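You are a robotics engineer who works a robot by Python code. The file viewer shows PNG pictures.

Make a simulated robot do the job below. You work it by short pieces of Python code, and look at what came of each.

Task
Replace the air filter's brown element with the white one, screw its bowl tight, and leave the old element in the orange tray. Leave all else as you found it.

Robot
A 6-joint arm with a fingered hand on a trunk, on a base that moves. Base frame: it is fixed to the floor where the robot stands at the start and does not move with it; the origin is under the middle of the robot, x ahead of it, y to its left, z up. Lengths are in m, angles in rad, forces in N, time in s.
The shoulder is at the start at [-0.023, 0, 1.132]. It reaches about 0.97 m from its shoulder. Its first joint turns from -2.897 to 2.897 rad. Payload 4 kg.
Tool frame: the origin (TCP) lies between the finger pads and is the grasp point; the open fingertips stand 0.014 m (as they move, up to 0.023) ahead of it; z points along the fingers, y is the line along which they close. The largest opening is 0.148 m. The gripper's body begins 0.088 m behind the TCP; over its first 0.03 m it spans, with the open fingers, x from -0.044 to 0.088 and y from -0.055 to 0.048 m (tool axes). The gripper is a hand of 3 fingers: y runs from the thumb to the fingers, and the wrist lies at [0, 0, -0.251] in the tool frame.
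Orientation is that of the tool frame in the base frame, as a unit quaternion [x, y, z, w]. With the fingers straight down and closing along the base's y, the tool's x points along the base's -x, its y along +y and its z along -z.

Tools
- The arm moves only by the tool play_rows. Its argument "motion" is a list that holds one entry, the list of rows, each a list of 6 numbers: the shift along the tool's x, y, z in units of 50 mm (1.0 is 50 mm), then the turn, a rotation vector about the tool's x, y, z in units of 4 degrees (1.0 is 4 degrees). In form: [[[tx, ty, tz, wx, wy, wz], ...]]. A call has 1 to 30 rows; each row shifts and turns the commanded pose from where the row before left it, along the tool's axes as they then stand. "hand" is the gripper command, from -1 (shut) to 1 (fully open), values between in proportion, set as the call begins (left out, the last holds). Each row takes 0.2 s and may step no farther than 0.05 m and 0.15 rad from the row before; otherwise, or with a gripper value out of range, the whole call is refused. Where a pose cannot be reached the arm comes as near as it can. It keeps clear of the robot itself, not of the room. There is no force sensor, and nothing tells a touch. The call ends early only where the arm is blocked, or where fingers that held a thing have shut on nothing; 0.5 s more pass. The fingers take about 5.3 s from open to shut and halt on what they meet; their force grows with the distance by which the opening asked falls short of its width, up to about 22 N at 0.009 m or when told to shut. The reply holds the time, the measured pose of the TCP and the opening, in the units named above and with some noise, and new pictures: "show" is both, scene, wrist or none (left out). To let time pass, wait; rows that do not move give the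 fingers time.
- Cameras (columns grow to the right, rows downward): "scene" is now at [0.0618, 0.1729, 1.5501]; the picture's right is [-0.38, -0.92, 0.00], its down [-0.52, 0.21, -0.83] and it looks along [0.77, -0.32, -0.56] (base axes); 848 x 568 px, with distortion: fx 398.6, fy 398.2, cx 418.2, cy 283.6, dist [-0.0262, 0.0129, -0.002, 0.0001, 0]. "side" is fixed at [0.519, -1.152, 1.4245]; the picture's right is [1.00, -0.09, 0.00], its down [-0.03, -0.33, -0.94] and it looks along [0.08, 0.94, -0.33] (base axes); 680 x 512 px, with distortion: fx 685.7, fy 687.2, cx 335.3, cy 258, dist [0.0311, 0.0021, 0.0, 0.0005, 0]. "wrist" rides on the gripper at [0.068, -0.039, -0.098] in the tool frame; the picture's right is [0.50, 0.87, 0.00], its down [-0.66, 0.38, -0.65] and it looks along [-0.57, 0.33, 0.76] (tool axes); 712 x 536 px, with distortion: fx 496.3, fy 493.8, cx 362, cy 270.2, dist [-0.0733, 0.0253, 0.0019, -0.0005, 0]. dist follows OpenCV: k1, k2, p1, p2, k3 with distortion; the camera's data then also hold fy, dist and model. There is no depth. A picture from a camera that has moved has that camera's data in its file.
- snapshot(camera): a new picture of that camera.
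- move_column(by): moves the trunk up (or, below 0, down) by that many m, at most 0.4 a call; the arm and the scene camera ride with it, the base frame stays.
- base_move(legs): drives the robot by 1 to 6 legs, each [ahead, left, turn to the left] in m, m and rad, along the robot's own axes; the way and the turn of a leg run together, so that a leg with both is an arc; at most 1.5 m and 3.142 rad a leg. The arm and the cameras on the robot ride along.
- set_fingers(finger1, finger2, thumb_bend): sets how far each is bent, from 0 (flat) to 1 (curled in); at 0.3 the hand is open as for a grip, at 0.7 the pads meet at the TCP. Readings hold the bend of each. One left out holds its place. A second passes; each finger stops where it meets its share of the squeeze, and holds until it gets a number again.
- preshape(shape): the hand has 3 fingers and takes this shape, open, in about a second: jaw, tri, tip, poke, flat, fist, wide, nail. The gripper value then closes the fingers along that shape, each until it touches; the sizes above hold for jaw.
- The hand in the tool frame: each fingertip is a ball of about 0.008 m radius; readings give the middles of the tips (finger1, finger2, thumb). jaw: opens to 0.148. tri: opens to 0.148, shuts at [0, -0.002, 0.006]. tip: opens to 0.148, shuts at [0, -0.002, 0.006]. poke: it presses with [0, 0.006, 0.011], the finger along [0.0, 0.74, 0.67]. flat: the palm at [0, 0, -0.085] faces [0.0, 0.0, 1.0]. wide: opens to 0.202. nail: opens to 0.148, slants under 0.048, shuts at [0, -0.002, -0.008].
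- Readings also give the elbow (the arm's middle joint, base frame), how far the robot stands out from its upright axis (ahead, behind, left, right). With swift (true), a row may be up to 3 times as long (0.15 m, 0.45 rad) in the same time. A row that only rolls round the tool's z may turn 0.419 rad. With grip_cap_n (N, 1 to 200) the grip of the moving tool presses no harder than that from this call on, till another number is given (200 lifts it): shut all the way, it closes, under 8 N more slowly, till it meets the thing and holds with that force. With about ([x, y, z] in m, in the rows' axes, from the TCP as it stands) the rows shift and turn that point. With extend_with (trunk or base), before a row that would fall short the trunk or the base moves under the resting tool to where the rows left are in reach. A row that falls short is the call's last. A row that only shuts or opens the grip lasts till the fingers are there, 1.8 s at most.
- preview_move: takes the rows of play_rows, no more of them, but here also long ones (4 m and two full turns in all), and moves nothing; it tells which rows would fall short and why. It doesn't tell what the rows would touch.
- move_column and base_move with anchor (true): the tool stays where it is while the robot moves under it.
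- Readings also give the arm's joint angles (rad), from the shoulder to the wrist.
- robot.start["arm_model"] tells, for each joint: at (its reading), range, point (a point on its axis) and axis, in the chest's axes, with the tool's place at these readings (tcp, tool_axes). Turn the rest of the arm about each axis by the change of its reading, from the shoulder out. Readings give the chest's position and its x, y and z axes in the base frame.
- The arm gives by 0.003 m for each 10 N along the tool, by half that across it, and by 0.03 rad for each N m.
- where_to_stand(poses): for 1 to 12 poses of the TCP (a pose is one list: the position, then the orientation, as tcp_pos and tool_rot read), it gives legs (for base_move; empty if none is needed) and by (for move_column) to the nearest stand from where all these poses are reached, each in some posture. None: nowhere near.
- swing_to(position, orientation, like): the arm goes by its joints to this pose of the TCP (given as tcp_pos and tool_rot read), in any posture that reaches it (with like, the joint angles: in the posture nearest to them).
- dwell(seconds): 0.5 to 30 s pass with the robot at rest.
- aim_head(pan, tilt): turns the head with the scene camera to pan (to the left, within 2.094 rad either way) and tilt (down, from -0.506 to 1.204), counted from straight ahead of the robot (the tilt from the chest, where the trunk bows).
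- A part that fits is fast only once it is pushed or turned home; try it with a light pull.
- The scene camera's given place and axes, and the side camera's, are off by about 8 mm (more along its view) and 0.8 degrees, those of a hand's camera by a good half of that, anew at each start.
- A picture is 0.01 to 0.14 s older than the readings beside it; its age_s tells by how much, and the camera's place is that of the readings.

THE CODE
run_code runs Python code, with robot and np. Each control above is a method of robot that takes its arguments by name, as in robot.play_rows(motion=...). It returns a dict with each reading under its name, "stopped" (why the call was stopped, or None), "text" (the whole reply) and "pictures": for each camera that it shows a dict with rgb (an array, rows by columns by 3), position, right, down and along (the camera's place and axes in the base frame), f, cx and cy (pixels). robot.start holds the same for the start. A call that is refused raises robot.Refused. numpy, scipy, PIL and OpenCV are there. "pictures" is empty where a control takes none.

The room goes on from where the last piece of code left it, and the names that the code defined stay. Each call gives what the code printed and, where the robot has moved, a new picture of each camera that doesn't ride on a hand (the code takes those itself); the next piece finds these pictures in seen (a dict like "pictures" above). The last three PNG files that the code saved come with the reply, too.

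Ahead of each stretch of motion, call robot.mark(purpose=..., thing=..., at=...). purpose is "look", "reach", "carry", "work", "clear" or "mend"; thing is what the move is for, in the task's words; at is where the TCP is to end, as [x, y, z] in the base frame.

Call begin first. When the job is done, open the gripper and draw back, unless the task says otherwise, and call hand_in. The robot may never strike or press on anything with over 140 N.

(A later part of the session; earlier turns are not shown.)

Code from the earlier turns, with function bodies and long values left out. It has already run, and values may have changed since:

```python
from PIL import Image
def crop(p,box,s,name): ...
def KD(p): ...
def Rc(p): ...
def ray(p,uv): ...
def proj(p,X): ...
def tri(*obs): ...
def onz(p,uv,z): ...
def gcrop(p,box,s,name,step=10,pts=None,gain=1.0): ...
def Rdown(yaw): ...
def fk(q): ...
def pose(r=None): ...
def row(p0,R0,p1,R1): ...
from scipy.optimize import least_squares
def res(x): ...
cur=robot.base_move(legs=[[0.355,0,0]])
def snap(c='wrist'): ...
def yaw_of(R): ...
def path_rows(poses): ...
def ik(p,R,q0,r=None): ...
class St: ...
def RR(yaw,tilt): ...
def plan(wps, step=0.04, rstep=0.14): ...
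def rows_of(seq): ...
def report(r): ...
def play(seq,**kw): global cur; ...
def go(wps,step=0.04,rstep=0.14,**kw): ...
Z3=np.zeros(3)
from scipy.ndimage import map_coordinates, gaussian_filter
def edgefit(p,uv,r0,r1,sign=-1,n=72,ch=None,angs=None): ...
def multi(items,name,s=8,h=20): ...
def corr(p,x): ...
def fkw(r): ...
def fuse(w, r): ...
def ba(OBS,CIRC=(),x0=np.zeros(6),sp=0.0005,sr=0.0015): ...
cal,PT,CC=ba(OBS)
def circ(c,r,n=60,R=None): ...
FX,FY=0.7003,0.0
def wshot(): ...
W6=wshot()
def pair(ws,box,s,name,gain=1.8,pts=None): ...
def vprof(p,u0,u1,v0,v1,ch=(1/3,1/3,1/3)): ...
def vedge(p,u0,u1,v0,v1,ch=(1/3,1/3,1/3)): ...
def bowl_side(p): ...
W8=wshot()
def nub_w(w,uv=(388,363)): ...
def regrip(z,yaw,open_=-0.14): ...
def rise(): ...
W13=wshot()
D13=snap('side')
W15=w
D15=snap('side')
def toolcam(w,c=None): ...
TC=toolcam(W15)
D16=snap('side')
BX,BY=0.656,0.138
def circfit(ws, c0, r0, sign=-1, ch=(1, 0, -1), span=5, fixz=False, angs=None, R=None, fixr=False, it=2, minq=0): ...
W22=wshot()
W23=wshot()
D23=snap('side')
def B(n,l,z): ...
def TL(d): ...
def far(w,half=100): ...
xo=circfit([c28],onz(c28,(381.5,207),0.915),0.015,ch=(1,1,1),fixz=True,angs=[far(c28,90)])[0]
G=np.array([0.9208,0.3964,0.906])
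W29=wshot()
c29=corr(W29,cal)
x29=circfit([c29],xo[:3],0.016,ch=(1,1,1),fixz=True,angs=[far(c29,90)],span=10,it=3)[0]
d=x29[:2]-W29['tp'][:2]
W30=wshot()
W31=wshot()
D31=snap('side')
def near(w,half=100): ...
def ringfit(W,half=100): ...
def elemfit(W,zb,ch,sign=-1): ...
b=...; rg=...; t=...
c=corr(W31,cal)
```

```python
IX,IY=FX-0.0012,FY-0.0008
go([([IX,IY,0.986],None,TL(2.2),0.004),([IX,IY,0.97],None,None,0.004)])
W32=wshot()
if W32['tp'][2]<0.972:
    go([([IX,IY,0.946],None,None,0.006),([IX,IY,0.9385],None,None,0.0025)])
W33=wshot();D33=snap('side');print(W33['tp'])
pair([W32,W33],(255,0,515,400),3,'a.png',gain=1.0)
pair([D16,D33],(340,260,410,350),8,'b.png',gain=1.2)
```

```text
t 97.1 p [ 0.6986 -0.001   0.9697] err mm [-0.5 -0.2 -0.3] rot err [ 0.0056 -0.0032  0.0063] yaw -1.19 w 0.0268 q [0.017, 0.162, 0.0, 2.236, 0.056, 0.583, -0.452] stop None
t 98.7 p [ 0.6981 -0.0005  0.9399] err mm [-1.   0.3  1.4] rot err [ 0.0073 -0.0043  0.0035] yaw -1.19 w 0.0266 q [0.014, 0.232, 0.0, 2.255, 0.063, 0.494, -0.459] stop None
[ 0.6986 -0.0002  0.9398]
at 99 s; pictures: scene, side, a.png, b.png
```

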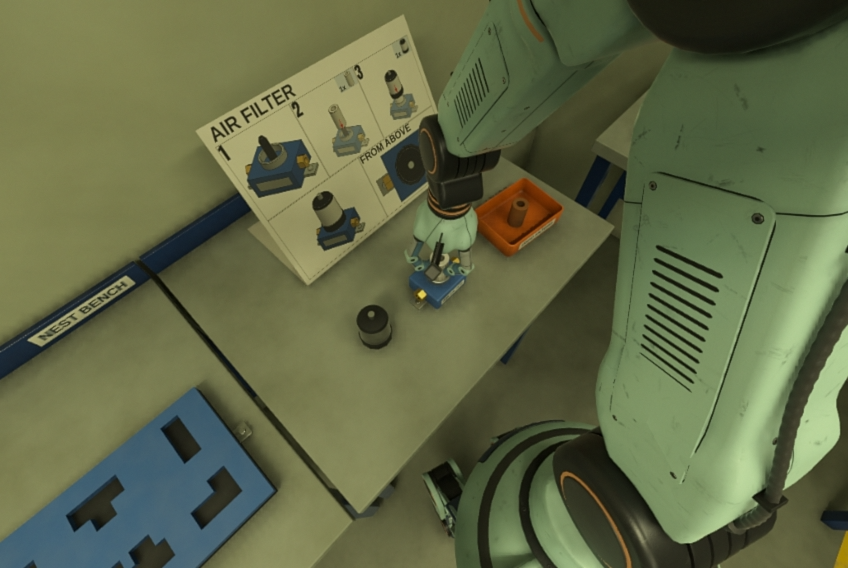

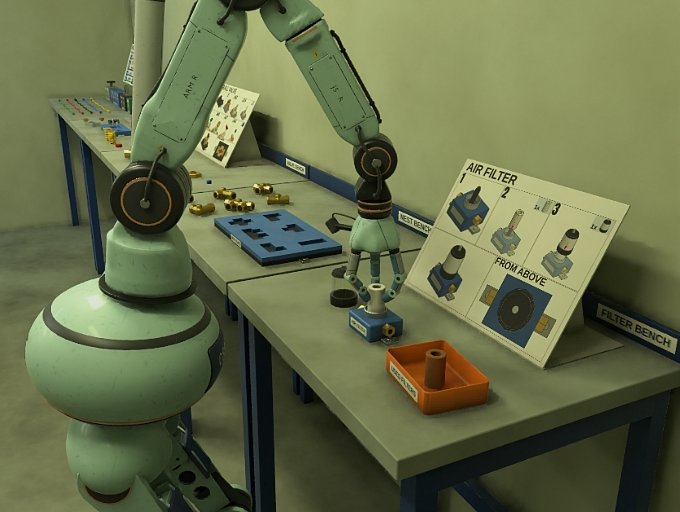

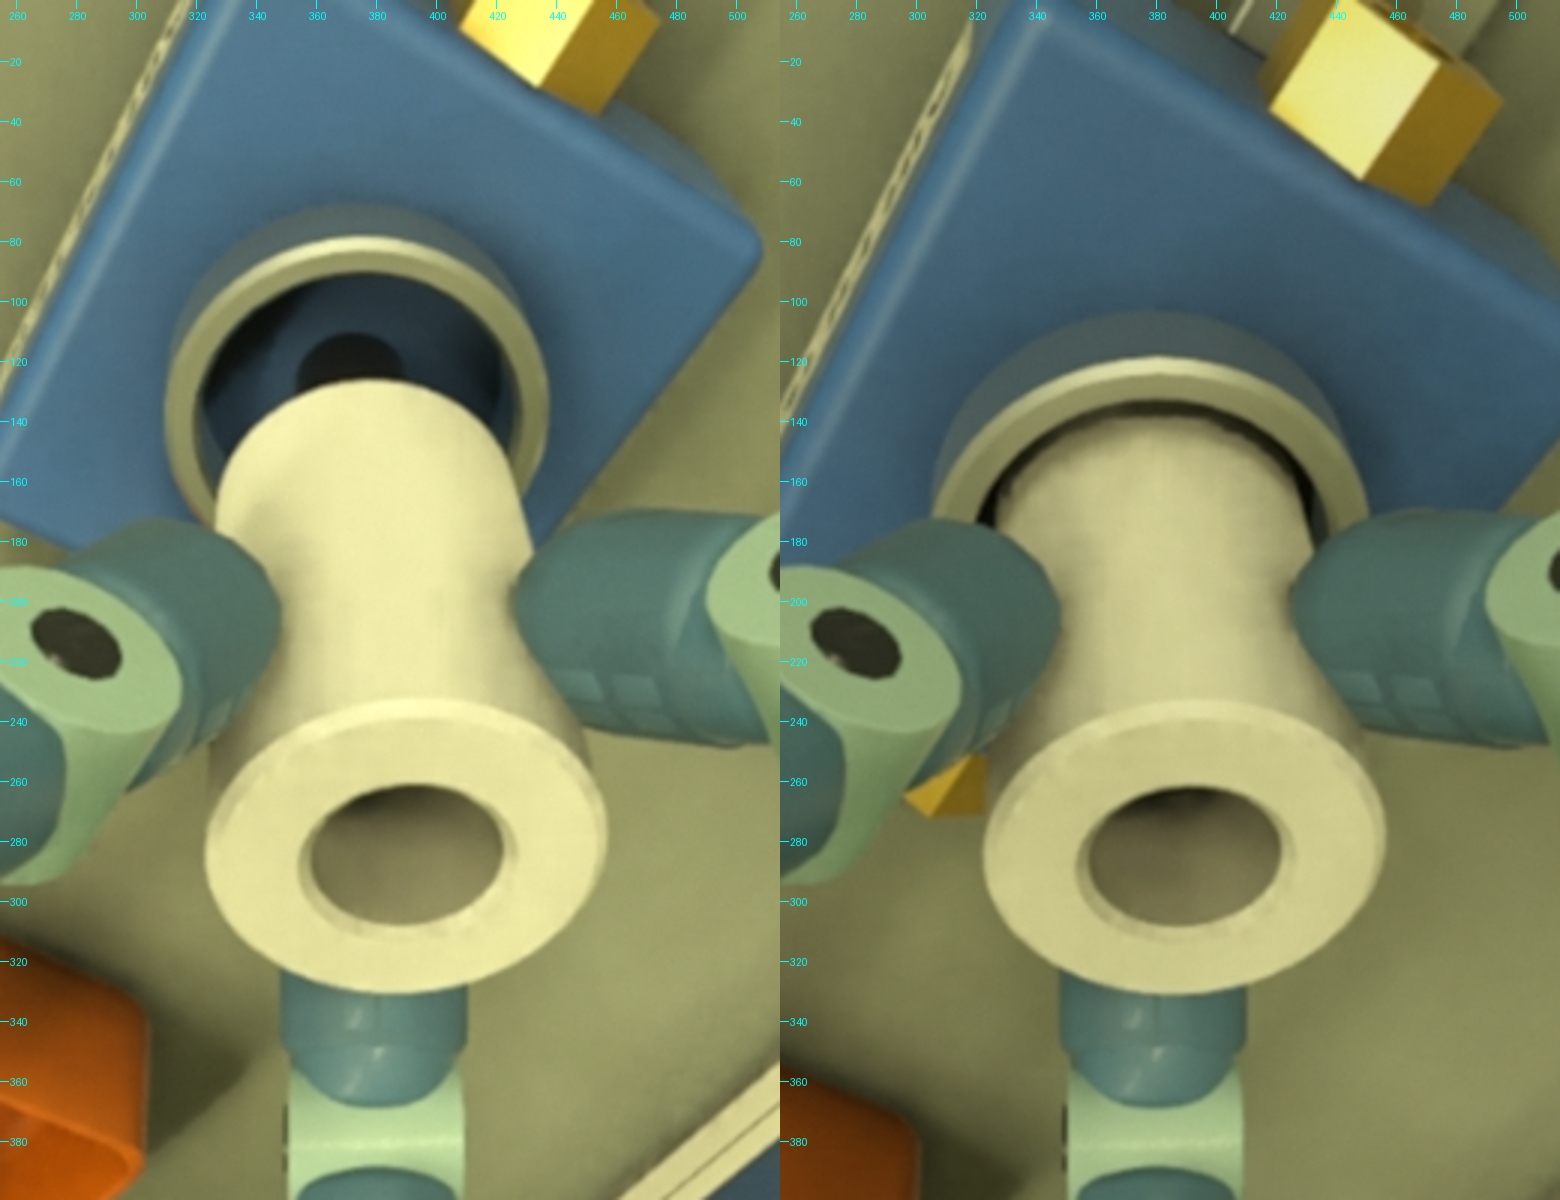

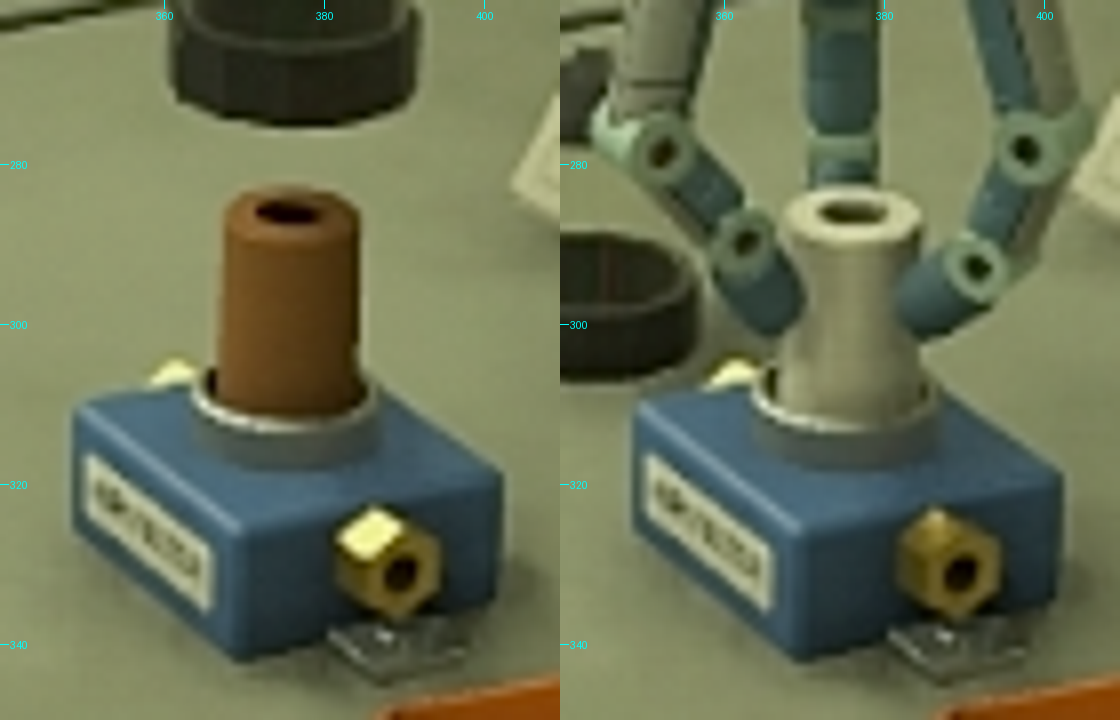

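```python
robot.mark(purpose='work',thing="press the white element home",at=[IX,IY,0.939])
go([([IX,IY,0.9365],None,None)])
print(wshot()['tp'])
robot.mark(purpose='clear',thing="white element",at=[FX,FY,0.985])
go([([IX,IY,0.9398],None,None),(None,None,None),(None,None,None)],hand=-0.3)
go([([IX,IY,0.982],None,None,0.022)],hand=0.0)
W34=wshot();D34=snap('side')
robot.mark(purpose='reach',thing="air filter's bowl",at=[0.655,0.138,0.907])
go([([0.685,0.05,0.992],-0.6,Z3),([0.66,0.128,0.985],0.1,None),([BX,BY,0.968],0.3,None)],rstep=0.145)
W35=wshot()
Image.fromarray(W35['rgb']).save('a.png')
pair([D16,snap('side')],(340,260,410,350),8,'b.png',gain=1.2)
c35=corr(W35,cal);uv=proj(c35,[0.654,0.138,0.941])[0];e=edgefit(W35,uv,8,28)[0];print(uv,e,onz(c35,e[0],0.9415),W35['tp'])
```

```text
t 99.1 p [ 0.6982 -0.0004  0.9394] err mm [-0.9  0.4  2.9] rot err [ 0.0073 -0.0043  0.0035] yaw -1.19 w 0.0267 q [0.014, 0.234, 0.0, 2.255, 0.063, 0.492, -0.459] stop None
[ 0.6986 -0.0001  0.9393]
t 100.1 p [ 0.6978 -0.0003  0.9398] err mm [-1.3  0.5  0. ] rot err [ 0.0028 -0.0037  0.0062] yaw -1.19 w 0.0535 q [0.014, 0.232, 0.0, 2.255, 0.063, 0.494, -0.459] stop None
t 101.0 p [0.6979 0.0002 0.9801] err mm [-1.2  1.  -1.9] rot err [ 0.0073 -0.0043  0.0052] yaw -1.19 w 0.0735 q [0.016, 0.133, 0.0, 2.231, 0.052, 0.618, -0.447] stop None
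t 103.8 p [0.6538 0.1372 0.9679] err mm [-2.2 -0.8 -0.1] rot err [0.002  0.0003 0.003 ] yaw 0.3 w 0.0735 q [-0.407, 0.159, 0.0, 2.264, -0.084, 0.606, -1.407] stop None
[377.273  198.1882] ((378.195068359375, 200.70498657226562), (29.202274322509766, 34.94984817504883), 86.50320434570312) [0.6542 0.1386 0.9415] [0.6532 0.1381 0.9678]
at 104 s; pictures: scene, side, a.png, b.png
```

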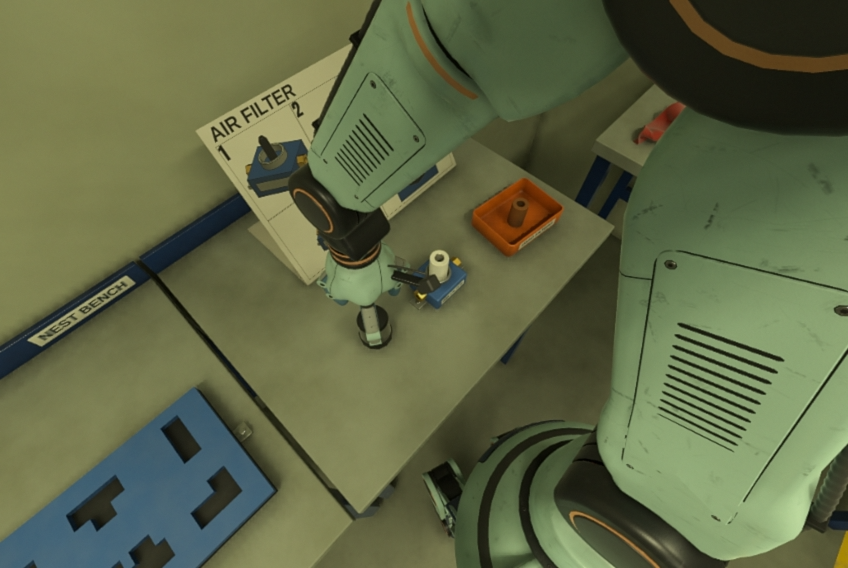

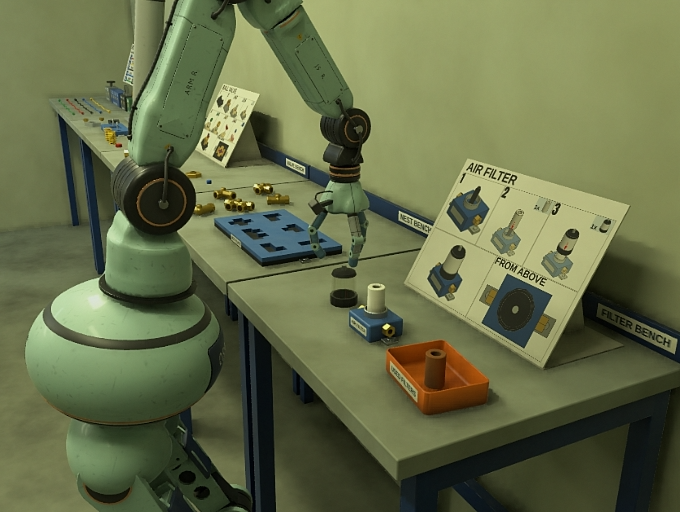

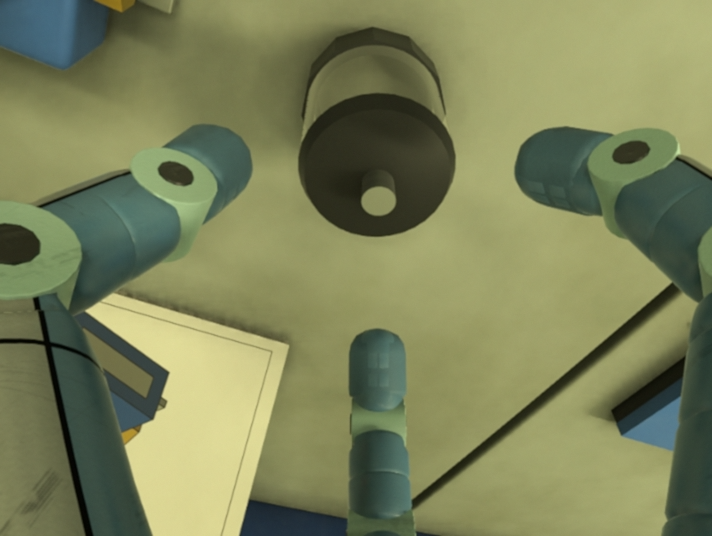

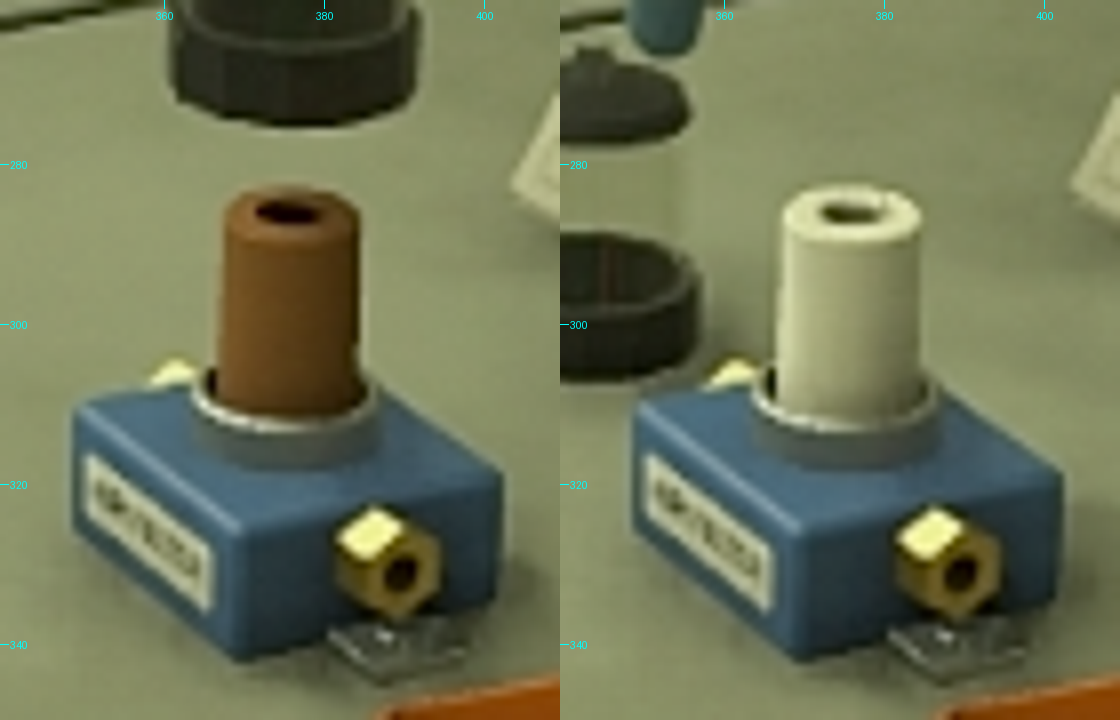

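```python
go([([BX,BY,0.907],None,None,0.016)],hand=-0.14)
W36=wshot();print(nub_w(W36))
go([(None,None,None)],hand=-1,grip_cap_n=200)
W37=wshot();print(nub_w(W37),cur['fingertips'])
assert 0.043<cur['grip_width']<0.05
robot.mark(purpose='carry',thing="air filter's bowl, back over the white element",at=[FX,FY,0.948])
go([([BX,BY,0.93],None,None,0.012),([BX+0.003,BY-0.008,0.99],0.58,None),([0.672,0.085,1.025],0.87,None),([FX-0.003,FY+0.01,1.025],1.2,None),([FX,FY,1.008],1.30,None)],rstep=0.147)
W38=wshot();D38=snap('side');print(nub_w(W38))
pair([W37,W38],(255,0,515,400),3,'a.png',gain=1.4)
pair([D16,D38],(340,220,410,350),8,'b.png',gain=1.4)
```

```text
t 105.0 p [0.6557 0.1381 0.9074] err mm [-0.3  0.1  0.4] rot err [0.0037 0.0026 0.001 ] yaw 0.3 w 0.0637 q [-0.394, 0.309, 0.0, 2.293, -0.11, 0.426, -1.384] stop None
[393.16 364.7   30.67  50.04]
t 106.5 p [0.6556 0.1381 0.9077] err mm [-0.4  0.1  0.7] rot err [0.004  0.0006 0.001 ] yaw 0.3 w 0.0474 q [-0.394, 0.307, 0.0, 2.293, -0.11, 0.426, -1.384] stop None
[388.62 365.23  37.98  50.32] [[0.0272, 0.015, 0.0048], [-0.0284, 0.0157, 0.0056], [-0.0002, -0.0276, 0.005]]
t 109.0 p [ 0.699  -0.0003  1.0095] err mm [-1.3 -0.3  1.5] rot err [0.0064 0.0048 0.007 ] yaw 1.3 w 0.0472 q [-0.002, 0.103, 0.0, 2.166, 0.009, 0.749, -2.885] stop None
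[390.49 364.78  38.32  53.66]
at 109 s; pictures: scene, side, a.png, b.png
```

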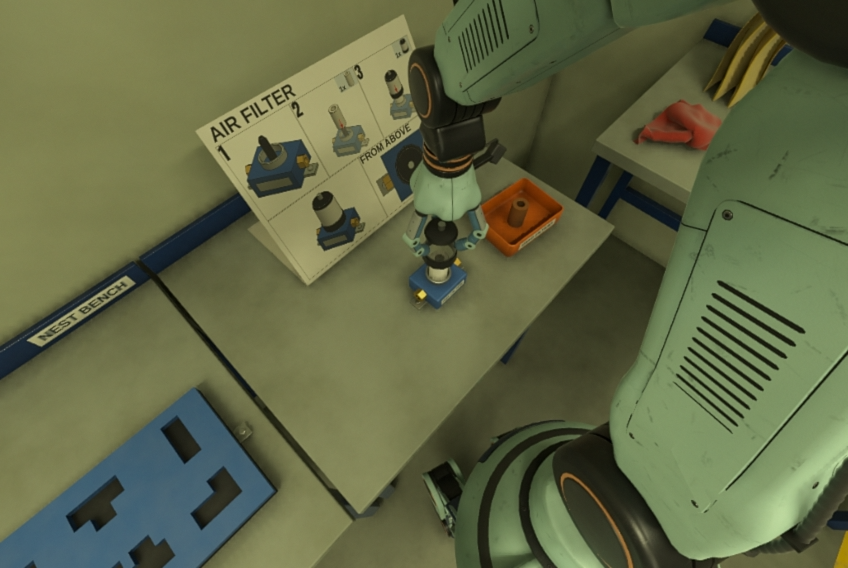

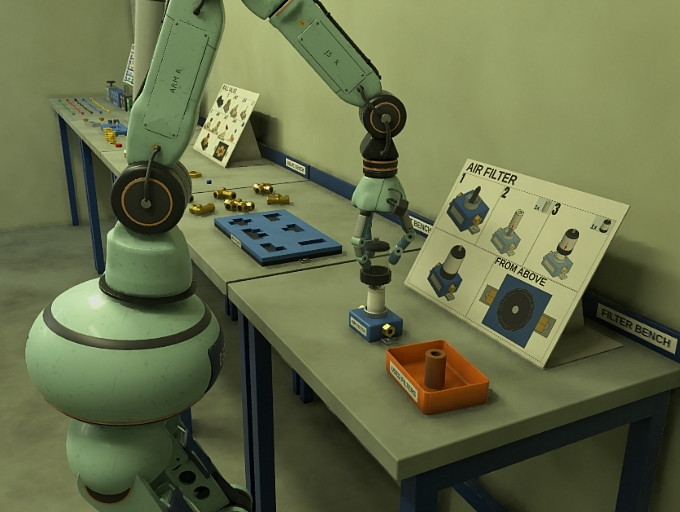

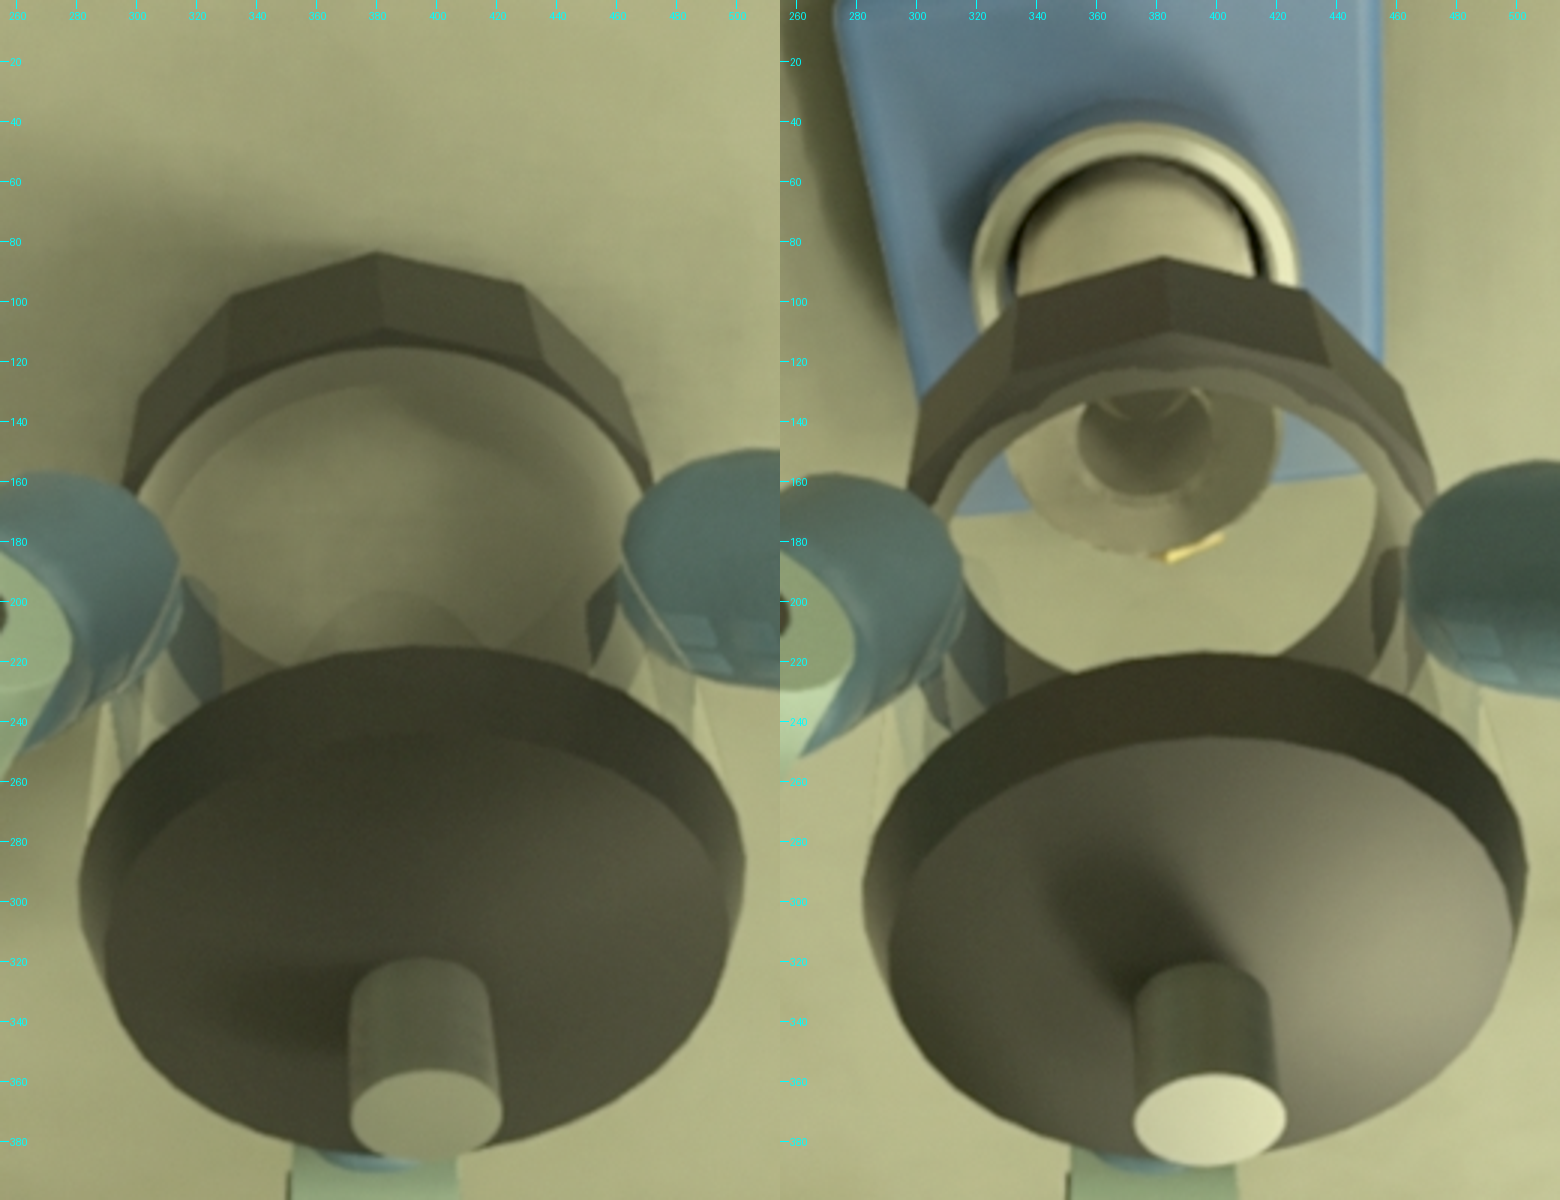

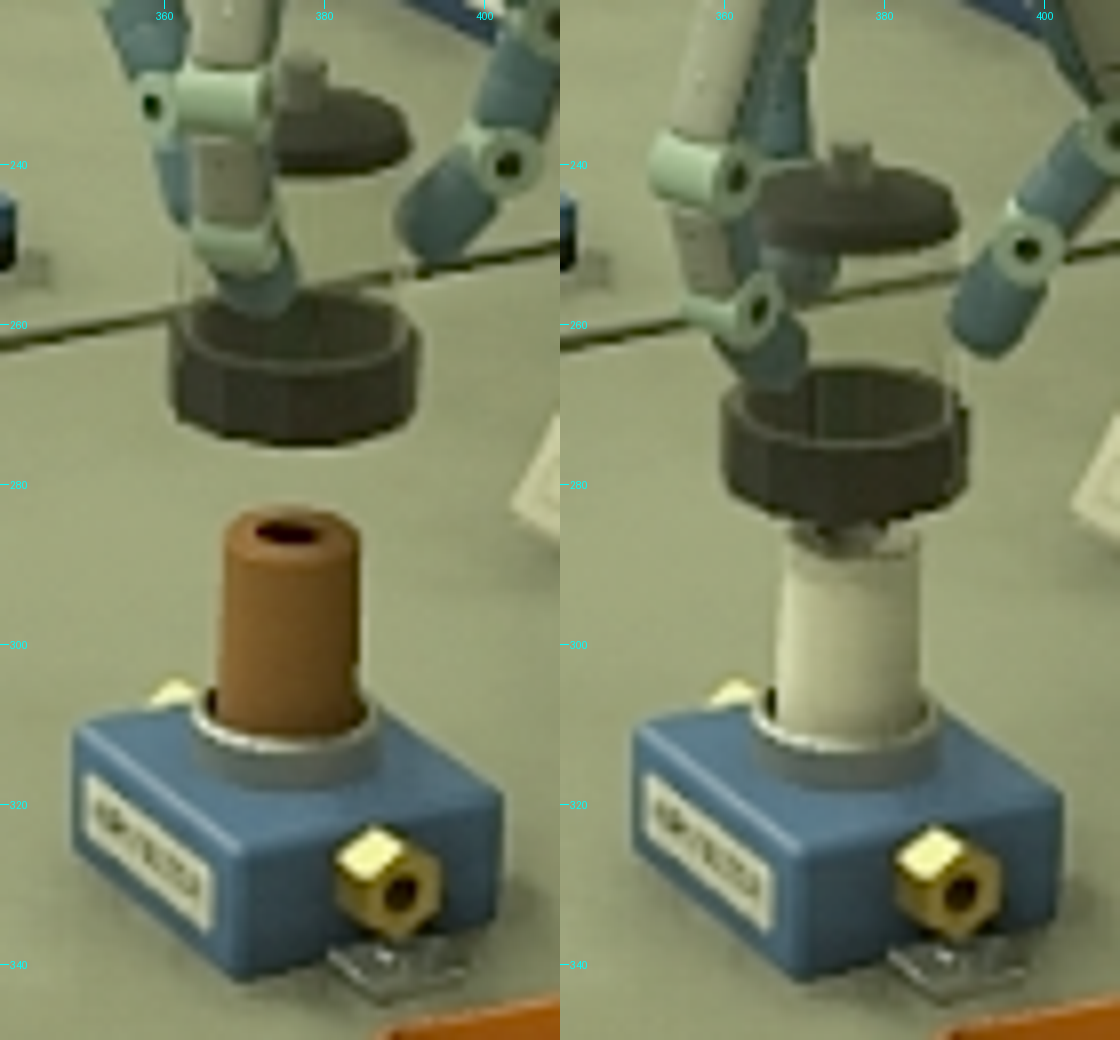

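```python
def collarfit(W,x0,R=0.0283,show=False):
    g=gaussian_filter(np.log(W['rgb'].astype(float).mean(2)+10),0.7); x=np.array(x0,float)
    acam=np.arctan2(TC['position'][1],TC['position'][0])
    for it in range(3):
        E=[]
        for k in range(-12,12):
            a0=x[3]+k*np.pi/6; am=a0+np.pi/12
            if abs(am-acam)>np.radians(66): continue
            A=x[:3]+R*np.array([np.cos(a0),np.sin(a0),0]);Bq=x[:3]+R*np.array([np.cos(a0+np.pi/6),np.sin(a0+np.pi/6),0])
            ua,ub=proj(TC,[A,Bq]); n=np.array([ub[1]-ua[1],ua[0]-ub[0]]);n/=np.linalg.norm(n)
            if n@(ua-proj(TC,x[:3])[0])<0:n=-n
            for f in np.linspace(.15,.85,10):
                u=ua+(ub-ua)*f; ts=np.arange(-5,5,.1) if it==0 else np.arange(-3,3,.1); v=map_coordinates(g,[u[1]+ts*n[1],u[0]+ts*n[0]],order=3,prefilter=False)
                E.append((k,ray(TC,u+ts[np.argmax(np.gradient(v))]*n)))
        def f(y):
            out=[]
            for k,(o,d) in E:
                X=o+d*(y[2]-o[2])/d[2]; am=y[3]+k*np.pi/6+np.pi/12
                out.append(((X-y[:3])@[np.cos(am),np.sin(am),0]-R*np.cos(np.pi/12))*1000)
            return out+[(y[2]-x0[2])*1e5]
        s=least_squares(f,x,loss='soft_l1',f_scale=0.1,x_scale=[.001,.001,.001,.03]);x=s.x
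    return x,np.median(np.abs(s.fun))
def phase(uv,z=0.0465,c=(0,0)):
    X=onz(TC,uv,z);return np.arctan2(X[1]-c[1],X[0]-c[0])
for n,W,uv,nu in (('6',W6,(366,83),(388,366)),('8',W8,(366,81),(388,363)),('13',W13,(366,80),(390,362)),('15',W15,(365,80),(391,365)),('38',W38,(378,84.5),(398,373))):
    x,m=collarfit(W,[0,0.001,0.0465,phase(uv)]); nw=nub_w(W,nu); print(n,x,round(m,3),nw,onz(TC,nw[:2],-0.0345))
x38=x; nub38=onz(TC,nw[:2],-0.0345)
rg=ringfit(W38,80)[0]; cb=W38['tp']+W38['tR'].apply(x38[:3]); print(rg,cb,W38['tp']+W38['tR'].apply(nub38),W38['tp'])
```

```text
6 [-0.0009  0.0004  0.0465 -0.6401] 0.117 [388.51 366.87  34.67  48.6 ] [-0.0015  0.0007 -0.0345]
8 [-0.0006 -0.      0.0465 -0.6591] 0.165 [387.87 362.64  31.85  50.48] [-0.0004 -0.0001 -0.0345]
13 [ 0.0003  0.0006  0.0465 -0.676 ] 0.125 [389.85 362.02  31.91  50.83] [-0.      0.0001 -0.0345]
15 [ 0.0013  0.001   0.0465 -0.6697] 0.664 [391.09 365.46  31.46  51.49] [-0.0008  0.001  -0.0345]
38 [-0.0009  0.0022  0.0465 -0.5524] 0.088 [397.86 372.92  30.25  50.24] [-0.0022  0.0035 -0.0345]
[0.6995 0.0015 0.904  0.0227] [0.6976 0.0026 0.9629] [0.6971 0.0036 1.0439] [0.6997 0.0008 1.0094]
at 109 s; pictures: none, as the robot has not moved
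```

```python
off=np.array([-0.0006,0.0019,0])
def tcp_for(yaw,z,o=None): 
    o=off if o is None else o
    return np.array([FX,FY,z])-Rdown(yaw).apply(o)
print(tcp_for(1.3,0))
go([(tcp_for(1.3,0.998),None,None,0.01),(tcp_for(1.3,0.955),None,None,0.009)])
W39=wshot();D39=snap('side')
x,m=collarfit(W39,x38);print(x,W39['tp'],W39['tp']+W39['tR'].apply(x[:3]),W13['tp'])
pair([W13,W39],(235,0,515,400),3,'a.png',gain=1.6)
pair([D15,D39],(340,260,410,350),8,'b.png',gain=1.6)
```

```text
[ 0.702  -0.0011  0.    ]
t 110.8 p [ 0.7013 -0.0008  0.956 ] err mm [-0.7  0.3  1. ] rot err [0.0032 0.0024 0.007 ] yaw 1.3 w 0.0472 q [0.0, 0.218, 0.0, 2.206, 0.009, 0.595, -2.887] stop None
[-0.0009  0.0021  0.0465 -0.5728] [ 0.7013 -0.0004  0.9555] [0.6993 0.0012 0.909 ] [0.7003 0.0001 0.9489]
at 111 s; pictures: scene, side, a.png, b.png
```

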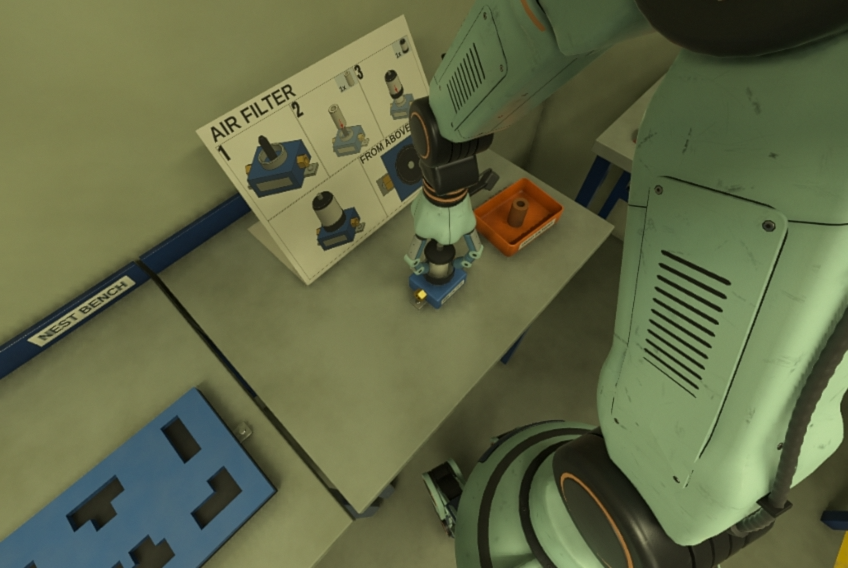

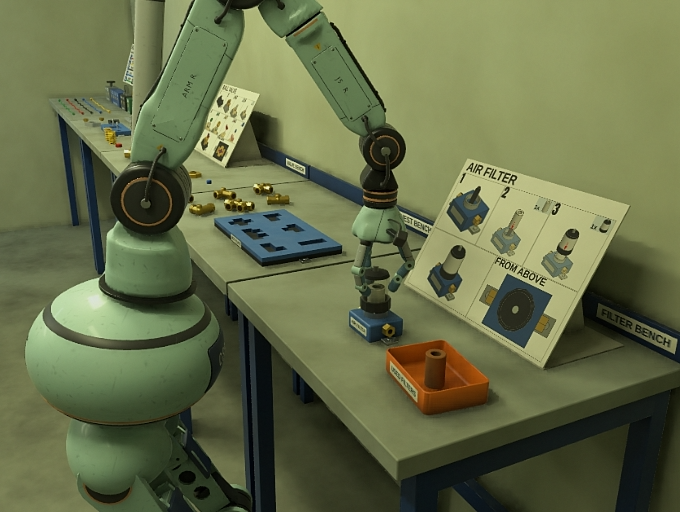

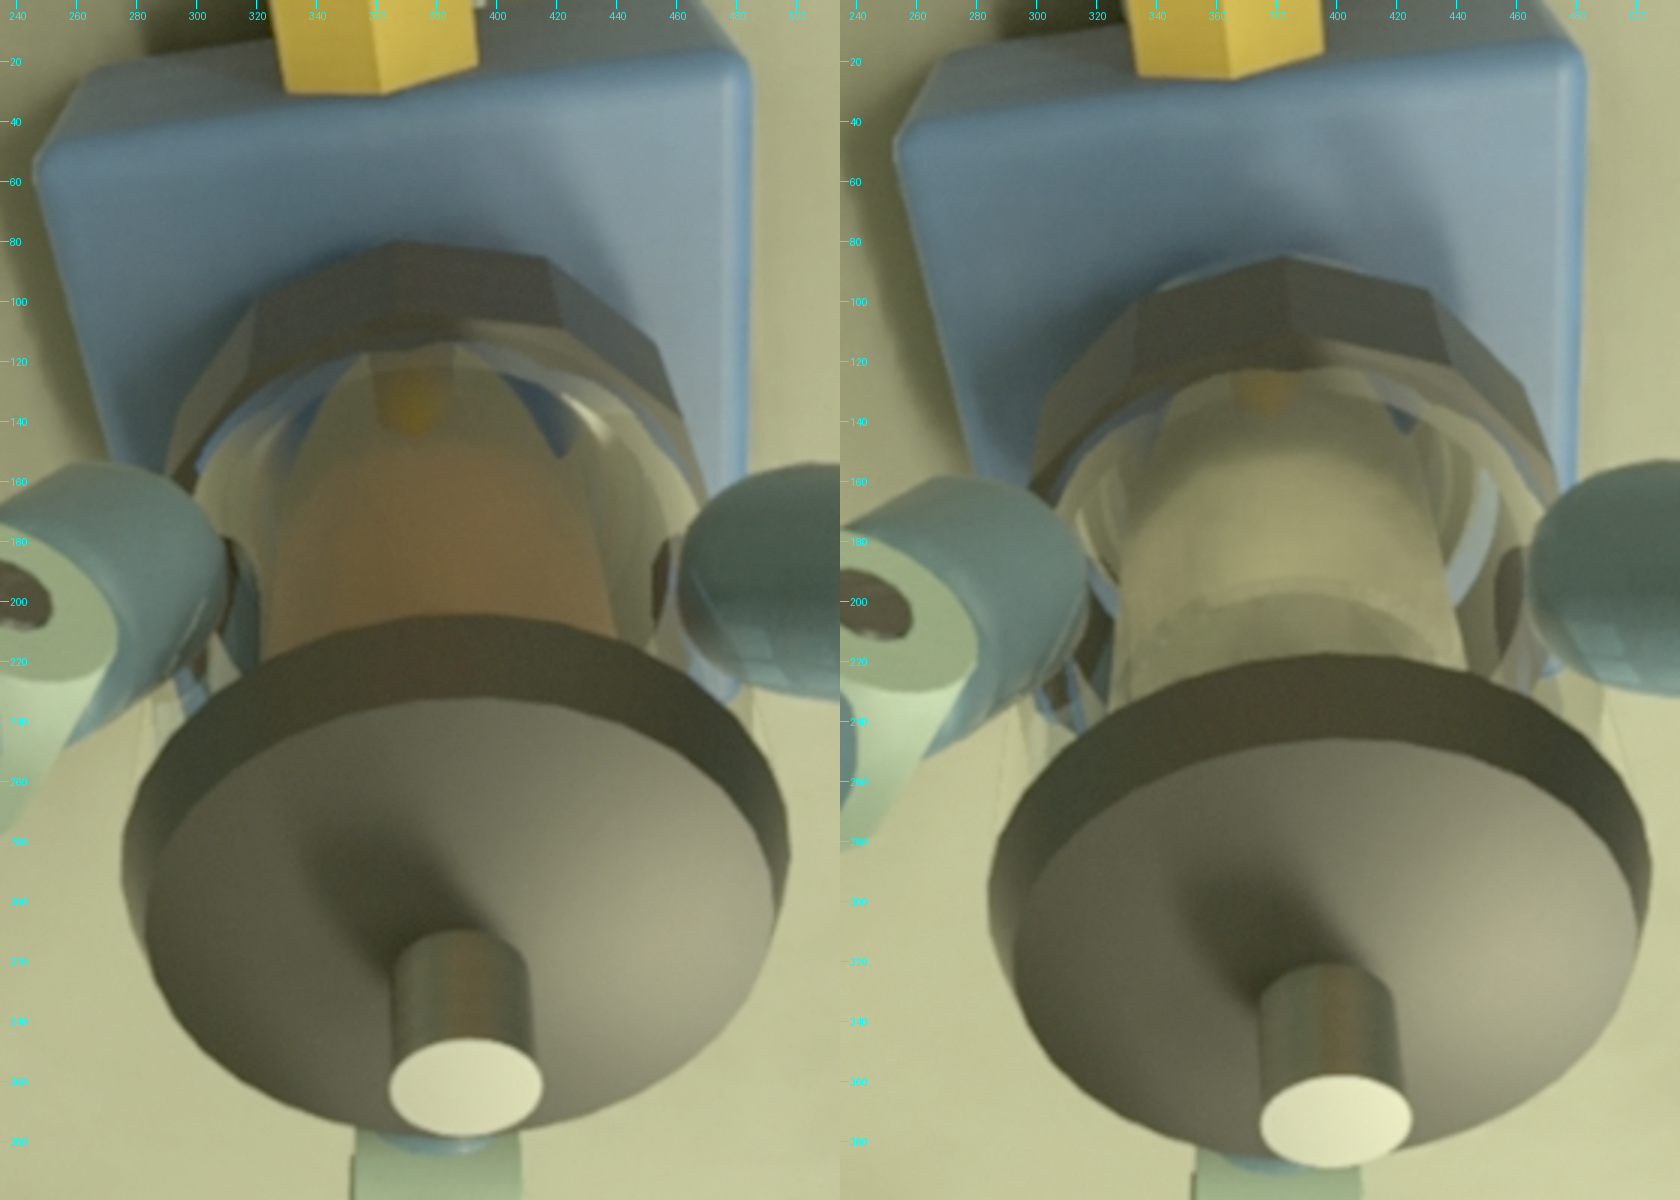

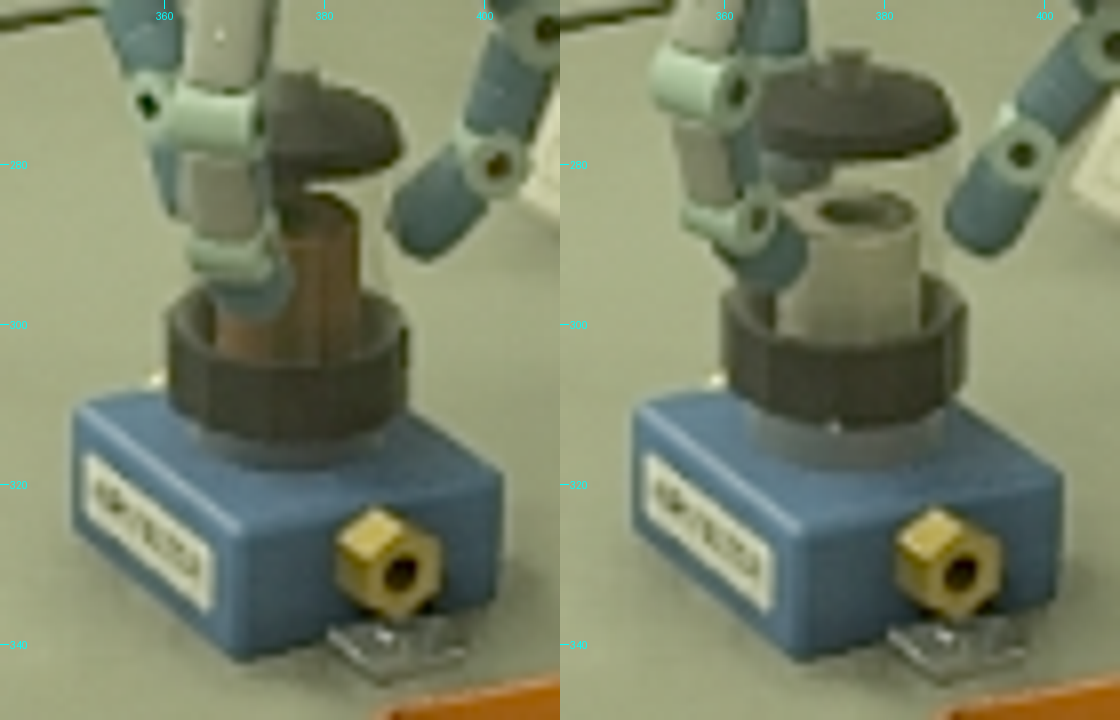

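```python
pt=tcp_for(1.3,0)+[0.0007,-0.0005,0]
off=Rdown(1.3).inv().apply(np.array([FX,FY,0])-pt);print(off)
go([(tcp_for(1.3,0.953),None,None),(tcp_for(1.3,0.9455),None,None,0.002)])
W40=wshot();D40=snap('side');print(rise(),W40['tp'],nub_w(W40,(398,373)))
pair([W13,W40],(235,0,515,400),3,'a.png',gain=1.6)
pair([D13,D40],(340,260,410,350),8,'b.png',gain=1.6)
```

```text
[-0.0009  0.0027  0.    ]
t 112.0 p [ 0.7024 -0.002   0.947 ] err mm [-0.3 -0.4  1.5] rot err [0.0044 0.0008 0.0042] yaw 1.3 w 0.0475 q [0.002, 0.237, 0.0, 2.208, 0.01, 0.572, -2.889] stop None
[2.12 7.04] [ 0.7025 -0.0015  0.9474] [397.14 372.92  30.77  50.51]
at 112 s; pictures: scene, side, a.png, b.png
```

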